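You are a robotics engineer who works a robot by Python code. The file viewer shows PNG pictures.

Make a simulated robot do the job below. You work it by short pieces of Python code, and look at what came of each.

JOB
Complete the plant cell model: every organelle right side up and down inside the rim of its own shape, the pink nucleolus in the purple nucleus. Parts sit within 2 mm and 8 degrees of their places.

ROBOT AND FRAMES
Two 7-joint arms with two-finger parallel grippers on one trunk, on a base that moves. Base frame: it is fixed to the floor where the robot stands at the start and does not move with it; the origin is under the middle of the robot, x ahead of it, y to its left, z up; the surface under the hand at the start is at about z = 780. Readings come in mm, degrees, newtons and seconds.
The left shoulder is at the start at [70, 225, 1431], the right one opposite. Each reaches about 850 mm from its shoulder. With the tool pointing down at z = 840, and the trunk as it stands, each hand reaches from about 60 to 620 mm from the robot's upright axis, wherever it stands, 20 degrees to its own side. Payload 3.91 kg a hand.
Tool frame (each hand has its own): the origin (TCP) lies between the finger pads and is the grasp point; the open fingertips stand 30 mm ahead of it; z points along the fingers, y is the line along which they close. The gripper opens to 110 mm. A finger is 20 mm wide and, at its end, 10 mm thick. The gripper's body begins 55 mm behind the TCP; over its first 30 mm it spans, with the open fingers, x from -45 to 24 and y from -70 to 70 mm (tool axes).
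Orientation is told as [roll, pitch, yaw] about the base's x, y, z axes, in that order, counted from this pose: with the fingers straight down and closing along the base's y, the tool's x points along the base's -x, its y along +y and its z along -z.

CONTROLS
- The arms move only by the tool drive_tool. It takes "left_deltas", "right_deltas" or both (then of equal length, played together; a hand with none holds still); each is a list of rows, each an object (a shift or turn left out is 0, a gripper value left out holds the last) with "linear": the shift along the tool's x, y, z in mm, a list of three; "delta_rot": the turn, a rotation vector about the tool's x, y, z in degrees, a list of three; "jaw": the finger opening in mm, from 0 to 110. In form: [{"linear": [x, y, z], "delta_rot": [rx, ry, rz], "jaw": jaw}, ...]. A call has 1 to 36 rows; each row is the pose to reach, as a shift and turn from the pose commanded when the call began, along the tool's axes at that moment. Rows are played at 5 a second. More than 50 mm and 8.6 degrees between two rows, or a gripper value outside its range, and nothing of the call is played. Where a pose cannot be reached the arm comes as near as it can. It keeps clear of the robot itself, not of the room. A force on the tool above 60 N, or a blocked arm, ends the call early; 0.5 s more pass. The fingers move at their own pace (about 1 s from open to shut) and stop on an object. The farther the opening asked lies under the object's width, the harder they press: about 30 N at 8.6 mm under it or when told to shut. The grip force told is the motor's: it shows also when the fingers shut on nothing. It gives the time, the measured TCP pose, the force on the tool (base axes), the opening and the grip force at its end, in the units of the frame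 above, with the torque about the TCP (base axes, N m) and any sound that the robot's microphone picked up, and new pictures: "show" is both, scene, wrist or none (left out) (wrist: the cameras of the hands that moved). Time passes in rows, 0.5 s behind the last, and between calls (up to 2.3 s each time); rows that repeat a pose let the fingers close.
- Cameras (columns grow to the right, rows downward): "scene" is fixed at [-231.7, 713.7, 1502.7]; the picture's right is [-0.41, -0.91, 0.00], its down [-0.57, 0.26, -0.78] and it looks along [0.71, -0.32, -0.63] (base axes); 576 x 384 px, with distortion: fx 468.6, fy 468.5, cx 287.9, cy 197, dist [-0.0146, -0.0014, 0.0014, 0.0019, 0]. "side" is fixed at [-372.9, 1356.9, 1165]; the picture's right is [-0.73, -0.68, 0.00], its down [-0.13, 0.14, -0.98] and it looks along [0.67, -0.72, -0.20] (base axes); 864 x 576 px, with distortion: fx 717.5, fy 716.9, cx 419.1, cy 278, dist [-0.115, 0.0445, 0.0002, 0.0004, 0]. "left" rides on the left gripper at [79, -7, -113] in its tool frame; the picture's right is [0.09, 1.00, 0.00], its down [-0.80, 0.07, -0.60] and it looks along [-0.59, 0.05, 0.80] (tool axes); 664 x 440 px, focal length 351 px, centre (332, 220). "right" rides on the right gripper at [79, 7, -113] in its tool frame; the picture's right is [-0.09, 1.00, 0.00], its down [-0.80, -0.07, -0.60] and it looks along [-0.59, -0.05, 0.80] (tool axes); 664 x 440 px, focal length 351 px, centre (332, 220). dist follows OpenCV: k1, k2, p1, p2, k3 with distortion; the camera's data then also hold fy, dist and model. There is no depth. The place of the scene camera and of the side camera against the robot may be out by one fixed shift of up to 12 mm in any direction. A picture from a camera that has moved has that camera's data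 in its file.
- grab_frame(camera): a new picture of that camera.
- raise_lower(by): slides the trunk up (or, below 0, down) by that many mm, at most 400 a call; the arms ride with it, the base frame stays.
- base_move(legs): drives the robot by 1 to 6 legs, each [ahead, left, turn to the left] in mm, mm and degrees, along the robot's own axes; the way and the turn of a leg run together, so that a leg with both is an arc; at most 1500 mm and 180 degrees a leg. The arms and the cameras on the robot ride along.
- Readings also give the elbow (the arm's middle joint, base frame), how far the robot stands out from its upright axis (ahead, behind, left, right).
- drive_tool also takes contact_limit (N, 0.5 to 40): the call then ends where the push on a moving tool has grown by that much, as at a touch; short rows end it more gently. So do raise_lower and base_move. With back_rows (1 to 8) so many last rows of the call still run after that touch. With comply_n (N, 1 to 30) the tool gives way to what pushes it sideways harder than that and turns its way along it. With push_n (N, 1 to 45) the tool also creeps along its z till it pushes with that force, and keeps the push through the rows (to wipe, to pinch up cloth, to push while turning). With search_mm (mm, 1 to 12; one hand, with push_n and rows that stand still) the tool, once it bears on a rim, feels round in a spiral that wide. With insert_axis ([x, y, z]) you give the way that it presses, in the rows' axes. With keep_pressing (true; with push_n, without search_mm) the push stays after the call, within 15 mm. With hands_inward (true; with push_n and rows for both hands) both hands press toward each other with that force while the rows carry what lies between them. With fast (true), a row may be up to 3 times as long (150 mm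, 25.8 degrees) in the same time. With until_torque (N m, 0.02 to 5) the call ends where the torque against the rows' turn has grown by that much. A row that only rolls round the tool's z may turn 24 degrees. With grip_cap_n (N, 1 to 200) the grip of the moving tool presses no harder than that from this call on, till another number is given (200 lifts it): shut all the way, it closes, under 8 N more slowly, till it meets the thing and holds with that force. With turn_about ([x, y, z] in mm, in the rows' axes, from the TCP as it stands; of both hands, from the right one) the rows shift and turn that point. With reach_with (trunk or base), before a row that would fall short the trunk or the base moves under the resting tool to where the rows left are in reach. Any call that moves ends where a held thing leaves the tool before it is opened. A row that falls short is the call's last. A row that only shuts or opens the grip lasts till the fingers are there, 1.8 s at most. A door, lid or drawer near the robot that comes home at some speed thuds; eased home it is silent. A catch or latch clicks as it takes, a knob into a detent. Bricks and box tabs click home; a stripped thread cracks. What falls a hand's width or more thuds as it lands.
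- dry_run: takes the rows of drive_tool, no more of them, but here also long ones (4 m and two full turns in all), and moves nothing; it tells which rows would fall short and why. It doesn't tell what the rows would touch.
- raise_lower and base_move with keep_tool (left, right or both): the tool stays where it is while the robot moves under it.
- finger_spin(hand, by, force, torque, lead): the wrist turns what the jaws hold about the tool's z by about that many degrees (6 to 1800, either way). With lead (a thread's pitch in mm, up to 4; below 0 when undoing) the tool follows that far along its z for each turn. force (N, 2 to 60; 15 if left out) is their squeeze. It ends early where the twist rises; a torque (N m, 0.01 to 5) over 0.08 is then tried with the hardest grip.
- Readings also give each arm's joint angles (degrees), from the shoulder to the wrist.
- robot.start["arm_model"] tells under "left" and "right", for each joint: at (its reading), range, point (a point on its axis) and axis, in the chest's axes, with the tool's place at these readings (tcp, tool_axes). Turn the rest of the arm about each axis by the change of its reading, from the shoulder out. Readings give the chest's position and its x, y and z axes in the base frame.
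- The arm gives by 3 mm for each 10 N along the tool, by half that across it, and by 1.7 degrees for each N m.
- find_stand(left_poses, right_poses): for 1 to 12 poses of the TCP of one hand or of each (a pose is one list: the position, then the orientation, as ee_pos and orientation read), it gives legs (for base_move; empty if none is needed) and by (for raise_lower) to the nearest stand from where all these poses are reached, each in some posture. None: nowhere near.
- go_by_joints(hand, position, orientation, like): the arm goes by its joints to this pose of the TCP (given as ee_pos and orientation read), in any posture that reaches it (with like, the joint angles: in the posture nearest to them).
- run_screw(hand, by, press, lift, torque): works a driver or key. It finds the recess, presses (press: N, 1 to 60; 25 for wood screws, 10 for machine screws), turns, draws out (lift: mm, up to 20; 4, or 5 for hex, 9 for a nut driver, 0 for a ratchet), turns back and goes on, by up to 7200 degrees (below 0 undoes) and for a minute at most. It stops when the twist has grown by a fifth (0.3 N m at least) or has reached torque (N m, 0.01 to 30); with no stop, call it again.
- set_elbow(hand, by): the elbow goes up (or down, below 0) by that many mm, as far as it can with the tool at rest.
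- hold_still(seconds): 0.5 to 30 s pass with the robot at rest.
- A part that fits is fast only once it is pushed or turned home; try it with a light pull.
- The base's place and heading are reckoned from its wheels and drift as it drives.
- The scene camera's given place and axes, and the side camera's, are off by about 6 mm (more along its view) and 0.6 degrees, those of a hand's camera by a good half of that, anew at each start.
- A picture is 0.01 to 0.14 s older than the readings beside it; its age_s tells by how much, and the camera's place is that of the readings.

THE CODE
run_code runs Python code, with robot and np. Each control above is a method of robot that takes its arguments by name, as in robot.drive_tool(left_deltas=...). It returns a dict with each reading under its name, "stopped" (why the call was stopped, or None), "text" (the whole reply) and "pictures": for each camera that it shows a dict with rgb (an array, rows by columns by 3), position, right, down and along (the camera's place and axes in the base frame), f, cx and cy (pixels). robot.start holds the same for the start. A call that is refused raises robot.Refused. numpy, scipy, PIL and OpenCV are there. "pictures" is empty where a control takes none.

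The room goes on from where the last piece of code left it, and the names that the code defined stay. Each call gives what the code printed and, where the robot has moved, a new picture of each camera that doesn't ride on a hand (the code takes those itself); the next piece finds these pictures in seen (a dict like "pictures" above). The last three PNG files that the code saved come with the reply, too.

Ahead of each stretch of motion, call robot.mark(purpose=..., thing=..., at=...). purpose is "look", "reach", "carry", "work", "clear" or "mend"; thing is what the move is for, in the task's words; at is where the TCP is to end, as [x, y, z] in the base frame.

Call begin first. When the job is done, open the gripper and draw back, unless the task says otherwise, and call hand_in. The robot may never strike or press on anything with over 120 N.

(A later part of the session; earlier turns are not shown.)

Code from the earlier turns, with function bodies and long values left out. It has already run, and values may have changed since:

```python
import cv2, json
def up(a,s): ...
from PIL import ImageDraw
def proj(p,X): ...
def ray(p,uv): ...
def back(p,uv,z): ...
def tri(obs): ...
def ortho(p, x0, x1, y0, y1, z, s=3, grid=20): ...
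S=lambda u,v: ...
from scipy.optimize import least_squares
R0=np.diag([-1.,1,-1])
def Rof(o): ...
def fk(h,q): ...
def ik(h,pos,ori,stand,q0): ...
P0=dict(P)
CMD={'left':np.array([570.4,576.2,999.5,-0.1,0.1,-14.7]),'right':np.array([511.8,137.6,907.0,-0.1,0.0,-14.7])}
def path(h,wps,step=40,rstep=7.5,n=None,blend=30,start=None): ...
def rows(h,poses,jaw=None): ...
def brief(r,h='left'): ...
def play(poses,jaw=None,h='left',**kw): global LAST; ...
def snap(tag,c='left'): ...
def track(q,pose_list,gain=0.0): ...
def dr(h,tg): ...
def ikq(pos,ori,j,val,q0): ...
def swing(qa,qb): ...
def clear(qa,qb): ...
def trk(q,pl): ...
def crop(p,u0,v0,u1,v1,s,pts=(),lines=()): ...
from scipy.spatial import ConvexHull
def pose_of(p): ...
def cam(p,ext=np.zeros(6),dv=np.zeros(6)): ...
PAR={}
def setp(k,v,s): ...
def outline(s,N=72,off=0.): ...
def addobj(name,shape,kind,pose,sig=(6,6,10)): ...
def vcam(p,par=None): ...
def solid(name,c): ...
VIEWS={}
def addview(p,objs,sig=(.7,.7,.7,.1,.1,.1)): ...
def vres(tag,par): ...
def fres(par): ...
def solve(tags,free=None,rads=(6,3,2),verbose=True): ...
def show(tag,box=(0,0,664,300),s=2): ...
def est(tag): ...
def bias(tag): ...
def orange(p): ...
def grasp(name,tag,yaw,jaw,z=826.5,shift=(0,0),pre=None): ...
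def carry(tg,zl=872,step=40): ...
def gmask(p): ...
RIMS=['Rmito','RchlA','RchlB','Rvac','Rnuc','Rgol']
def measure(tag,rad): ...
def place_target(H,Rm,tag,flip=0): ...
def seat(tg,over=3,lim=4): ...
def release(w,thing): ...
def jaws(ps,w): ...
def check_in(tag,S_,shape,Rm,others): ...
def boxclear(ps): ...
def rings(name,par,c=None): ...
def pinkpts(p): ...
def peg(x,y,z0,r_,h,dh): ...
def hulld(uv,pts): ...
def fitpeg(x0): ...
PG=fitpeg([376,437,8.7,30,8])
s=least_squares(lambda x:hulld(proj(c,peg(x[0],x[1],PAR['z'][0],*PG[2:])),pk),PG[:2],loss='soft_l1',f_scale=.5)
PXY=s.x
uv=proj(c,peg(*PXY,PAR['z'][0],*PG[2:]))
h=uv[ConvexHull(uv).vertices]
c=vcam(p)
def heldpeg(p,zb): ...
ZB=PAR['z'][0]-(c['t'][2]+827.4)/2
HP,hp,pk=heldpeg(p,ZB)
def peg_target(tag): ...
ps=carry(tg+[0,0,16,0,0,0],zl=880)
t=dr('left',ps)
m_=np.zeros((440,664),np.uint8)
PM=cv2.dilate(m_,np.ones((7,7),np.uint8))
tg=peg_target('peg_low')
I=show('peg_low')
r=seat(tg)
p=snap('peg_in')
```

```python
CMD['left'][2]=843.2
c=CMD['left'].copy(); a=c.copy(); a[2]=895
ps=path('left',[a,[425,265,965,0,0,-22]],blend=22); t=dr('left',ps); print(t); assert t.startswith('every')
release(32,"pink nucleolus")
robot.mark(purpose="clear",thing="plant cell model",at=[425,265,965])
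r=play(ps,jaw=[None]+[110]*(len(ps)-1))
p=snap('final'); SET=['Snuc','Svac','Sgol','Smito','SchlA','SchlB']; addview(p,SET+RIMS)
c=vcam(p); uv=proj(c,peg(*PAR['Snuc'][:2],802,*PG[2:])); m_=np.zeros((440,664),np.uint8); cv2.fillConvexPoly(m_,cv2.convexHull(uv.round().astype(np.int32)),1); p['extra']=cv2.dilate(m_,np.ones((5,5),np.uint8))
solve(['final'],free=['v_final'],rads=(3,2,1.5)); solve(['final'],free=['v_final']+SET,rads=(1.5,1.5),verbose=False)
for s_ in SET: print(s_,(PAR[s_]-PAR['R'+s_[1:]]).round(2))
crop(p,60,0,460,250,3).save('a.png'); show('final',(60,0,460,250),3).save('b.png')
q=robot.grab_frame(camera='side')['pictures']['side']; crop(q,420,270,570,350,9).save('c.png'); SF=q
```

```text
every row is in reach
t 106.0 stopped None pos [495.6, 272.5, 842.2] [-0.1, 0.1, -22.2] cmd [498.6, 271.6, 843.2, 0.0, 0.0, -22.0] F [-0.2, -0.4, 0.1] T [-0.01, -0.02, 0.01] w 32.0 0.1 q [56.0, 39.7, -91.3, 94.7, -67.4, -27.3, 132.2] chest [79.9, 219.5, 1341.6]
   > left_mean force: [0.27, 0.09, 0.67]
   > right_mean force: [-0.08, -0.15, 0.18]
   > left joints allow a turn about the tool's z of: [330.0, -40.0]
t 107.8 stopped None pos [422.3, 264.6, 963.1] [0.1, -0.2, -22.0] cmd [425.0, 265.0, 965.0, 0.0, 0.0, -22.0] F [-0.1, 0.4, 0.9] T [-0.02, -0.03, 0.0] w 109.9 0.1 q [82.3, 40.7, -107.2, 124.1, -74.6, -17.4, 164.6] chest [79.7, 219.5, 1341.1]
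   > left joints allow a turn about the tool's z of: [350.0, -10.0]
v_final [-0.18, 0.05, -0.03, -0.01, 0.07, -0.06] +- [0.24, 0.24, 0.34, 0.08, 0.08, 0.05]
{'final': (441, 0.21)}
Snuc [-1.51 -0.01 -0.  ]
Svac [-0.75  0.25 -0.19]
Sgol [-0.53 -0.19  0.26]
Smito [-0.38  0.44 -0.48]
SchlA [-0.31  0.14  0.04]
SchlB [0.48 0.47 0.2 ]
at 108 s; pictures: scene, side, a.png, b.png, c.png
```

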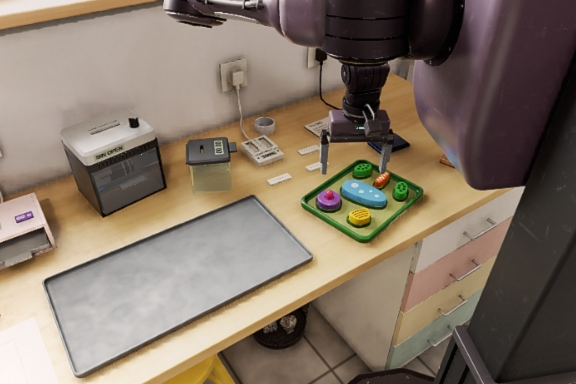

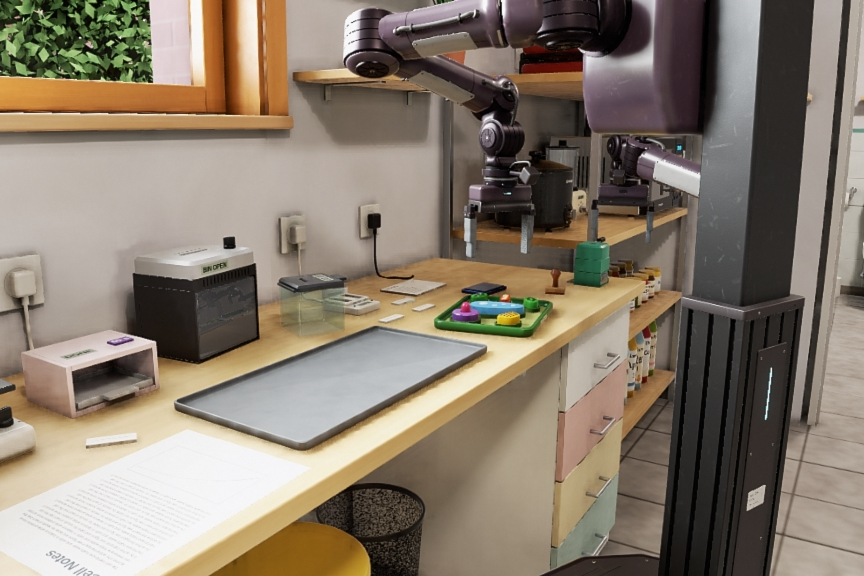

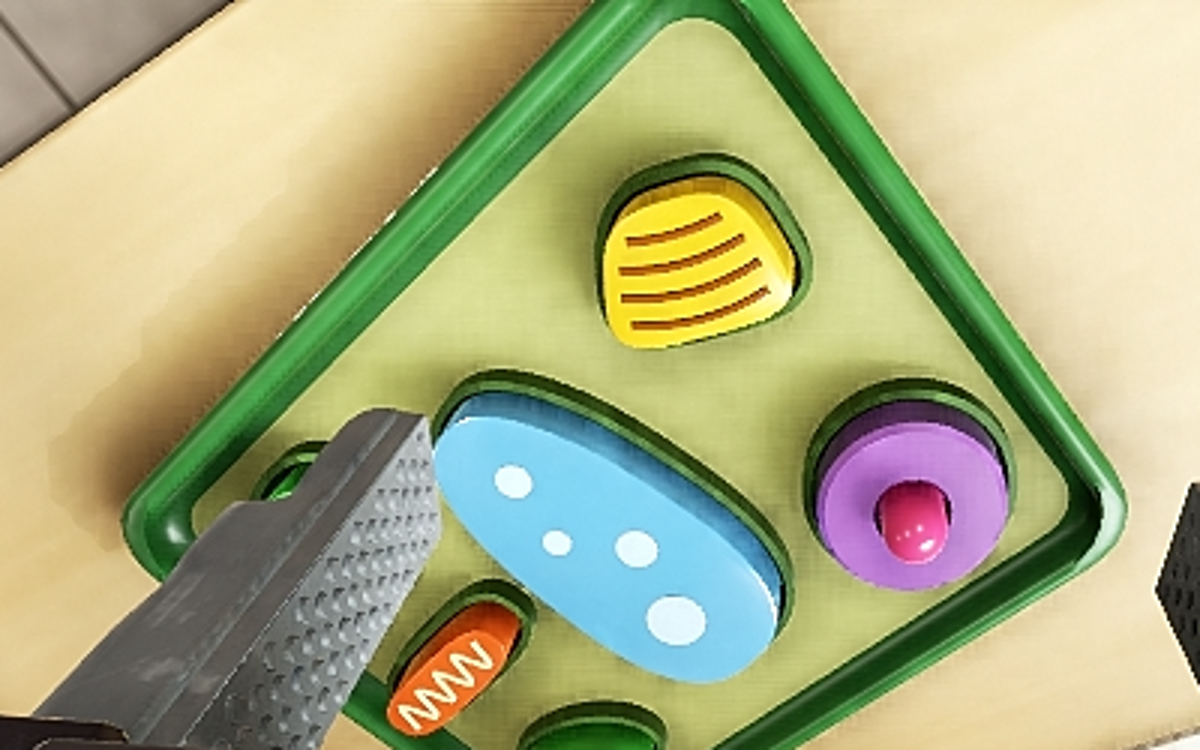

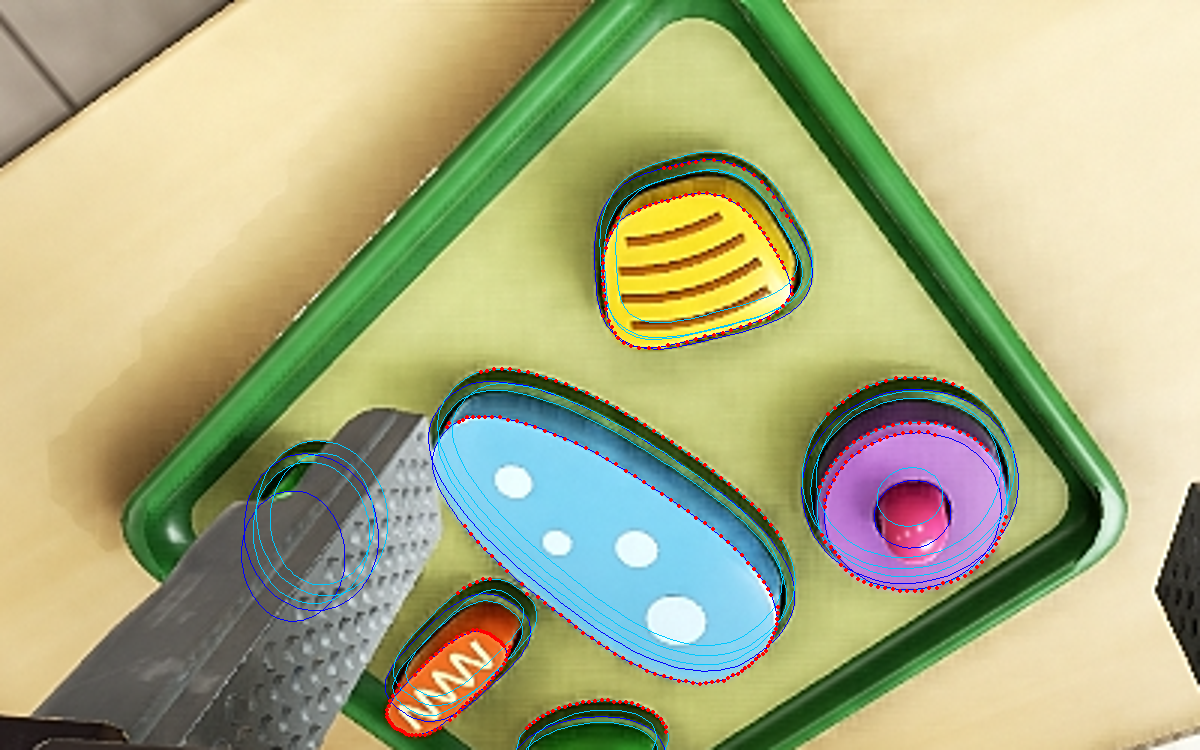

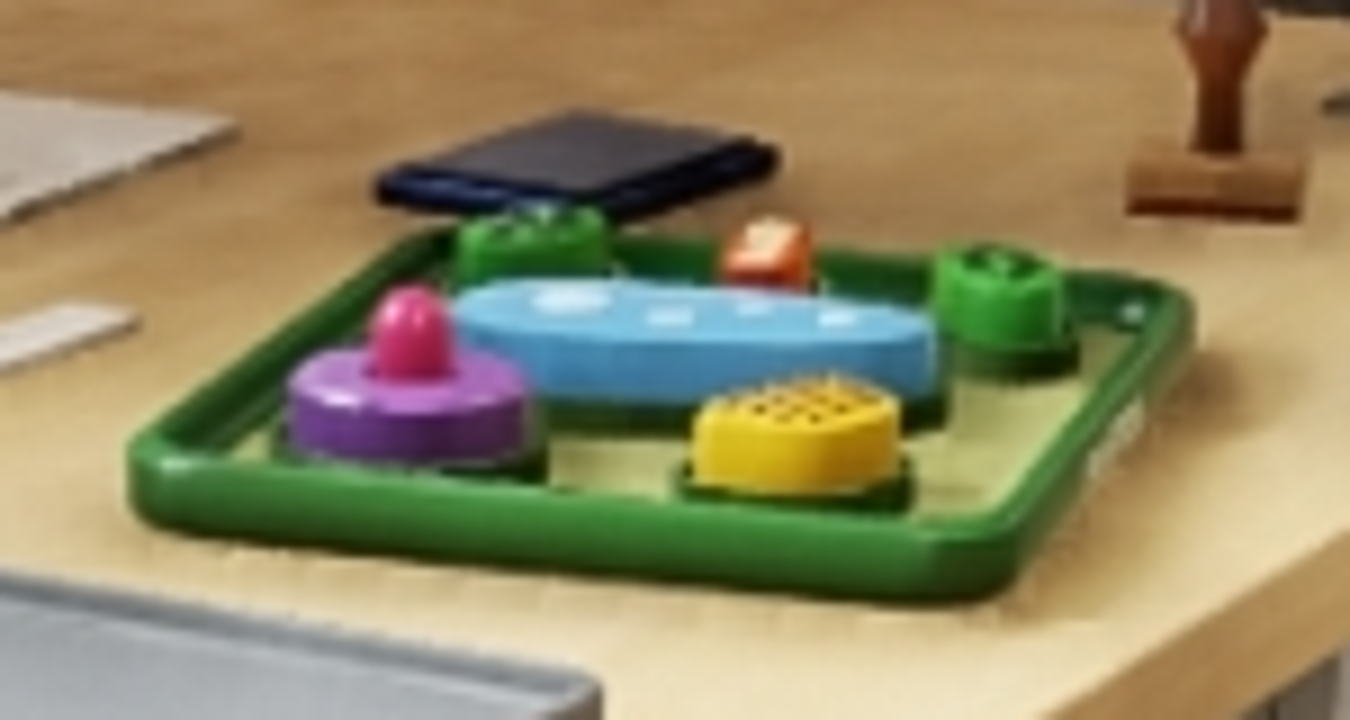

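```python
p=VIEWS['final'][0]; c=vcam(p); ims=[]
for zb in [802.7]:
    uv=proj(c,peg(495.9,271.8,zb,*PG[2:])); h=uv[ConvexHull(uv).vertices]
    crop(p,325,120,405,205,10,(),[(np.r_[h,h[:1]],(255,255,255))]).save('a.png')
q=robot.grab_frame(camera='scene')['pictures']['scene']
up(np.concatenate([P0['scene']['rgb'][90:],q['rgb'][90:]],0),2).save('b.png')
```

```text
at 108 s; pictures: a.png, b.png
```

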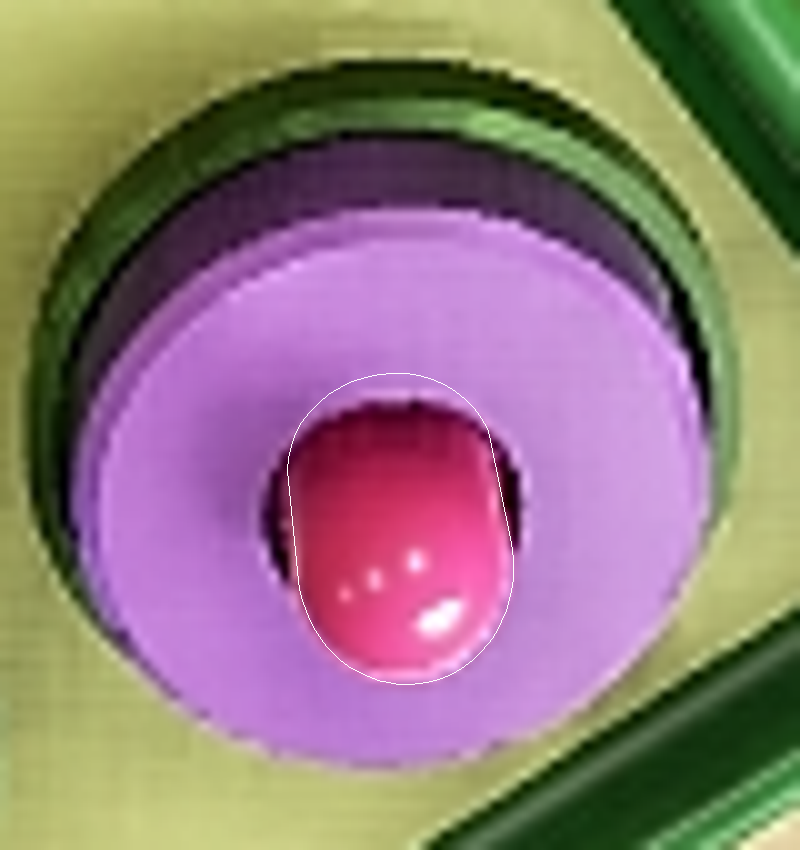

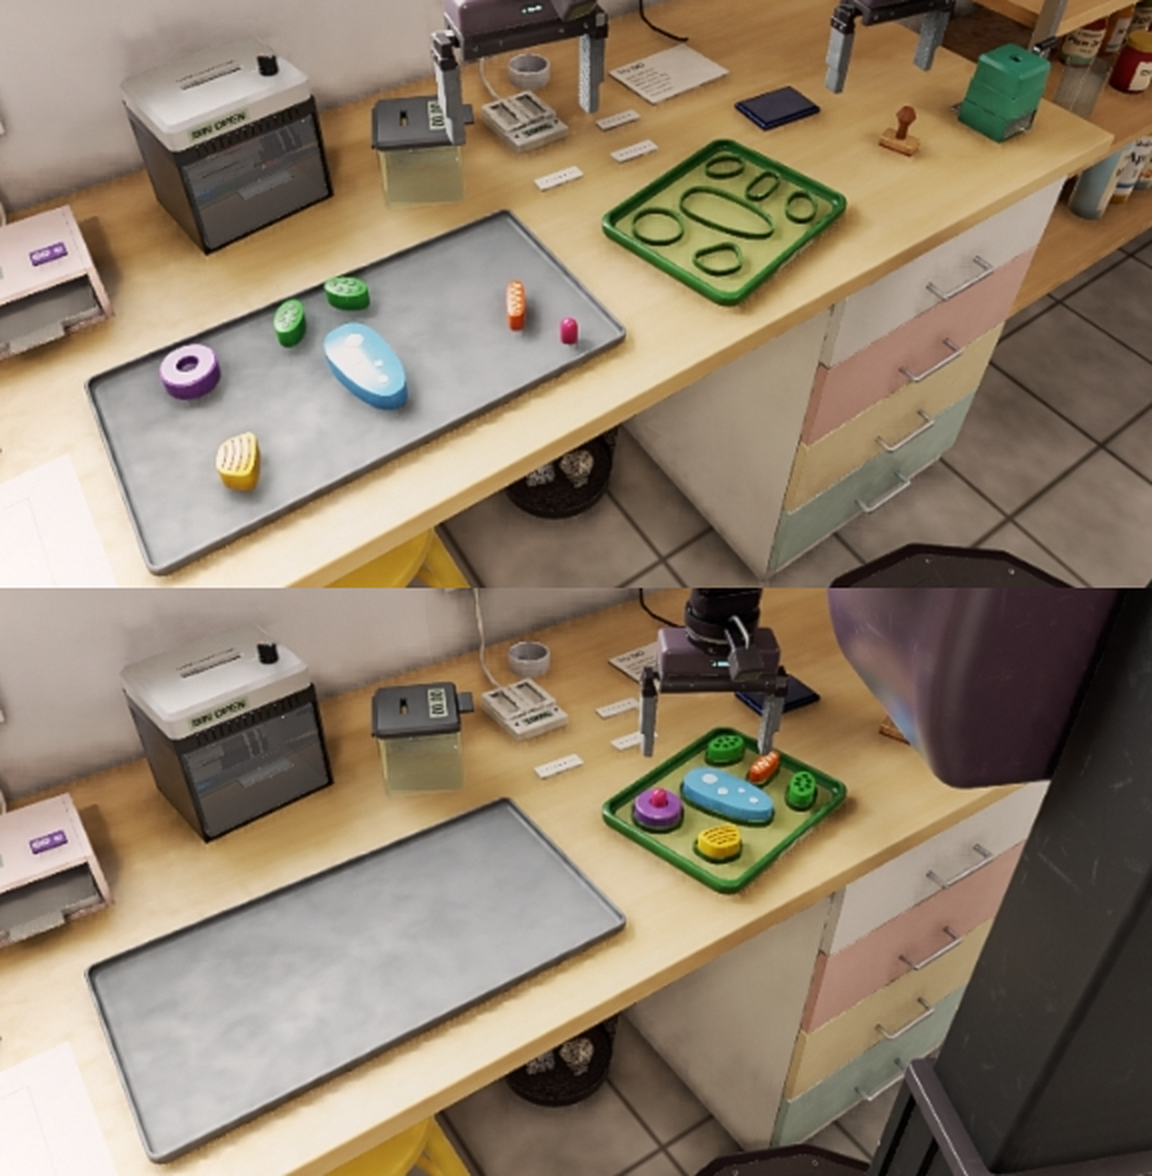

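Request:
hand_in()

```text
Handed in.
```

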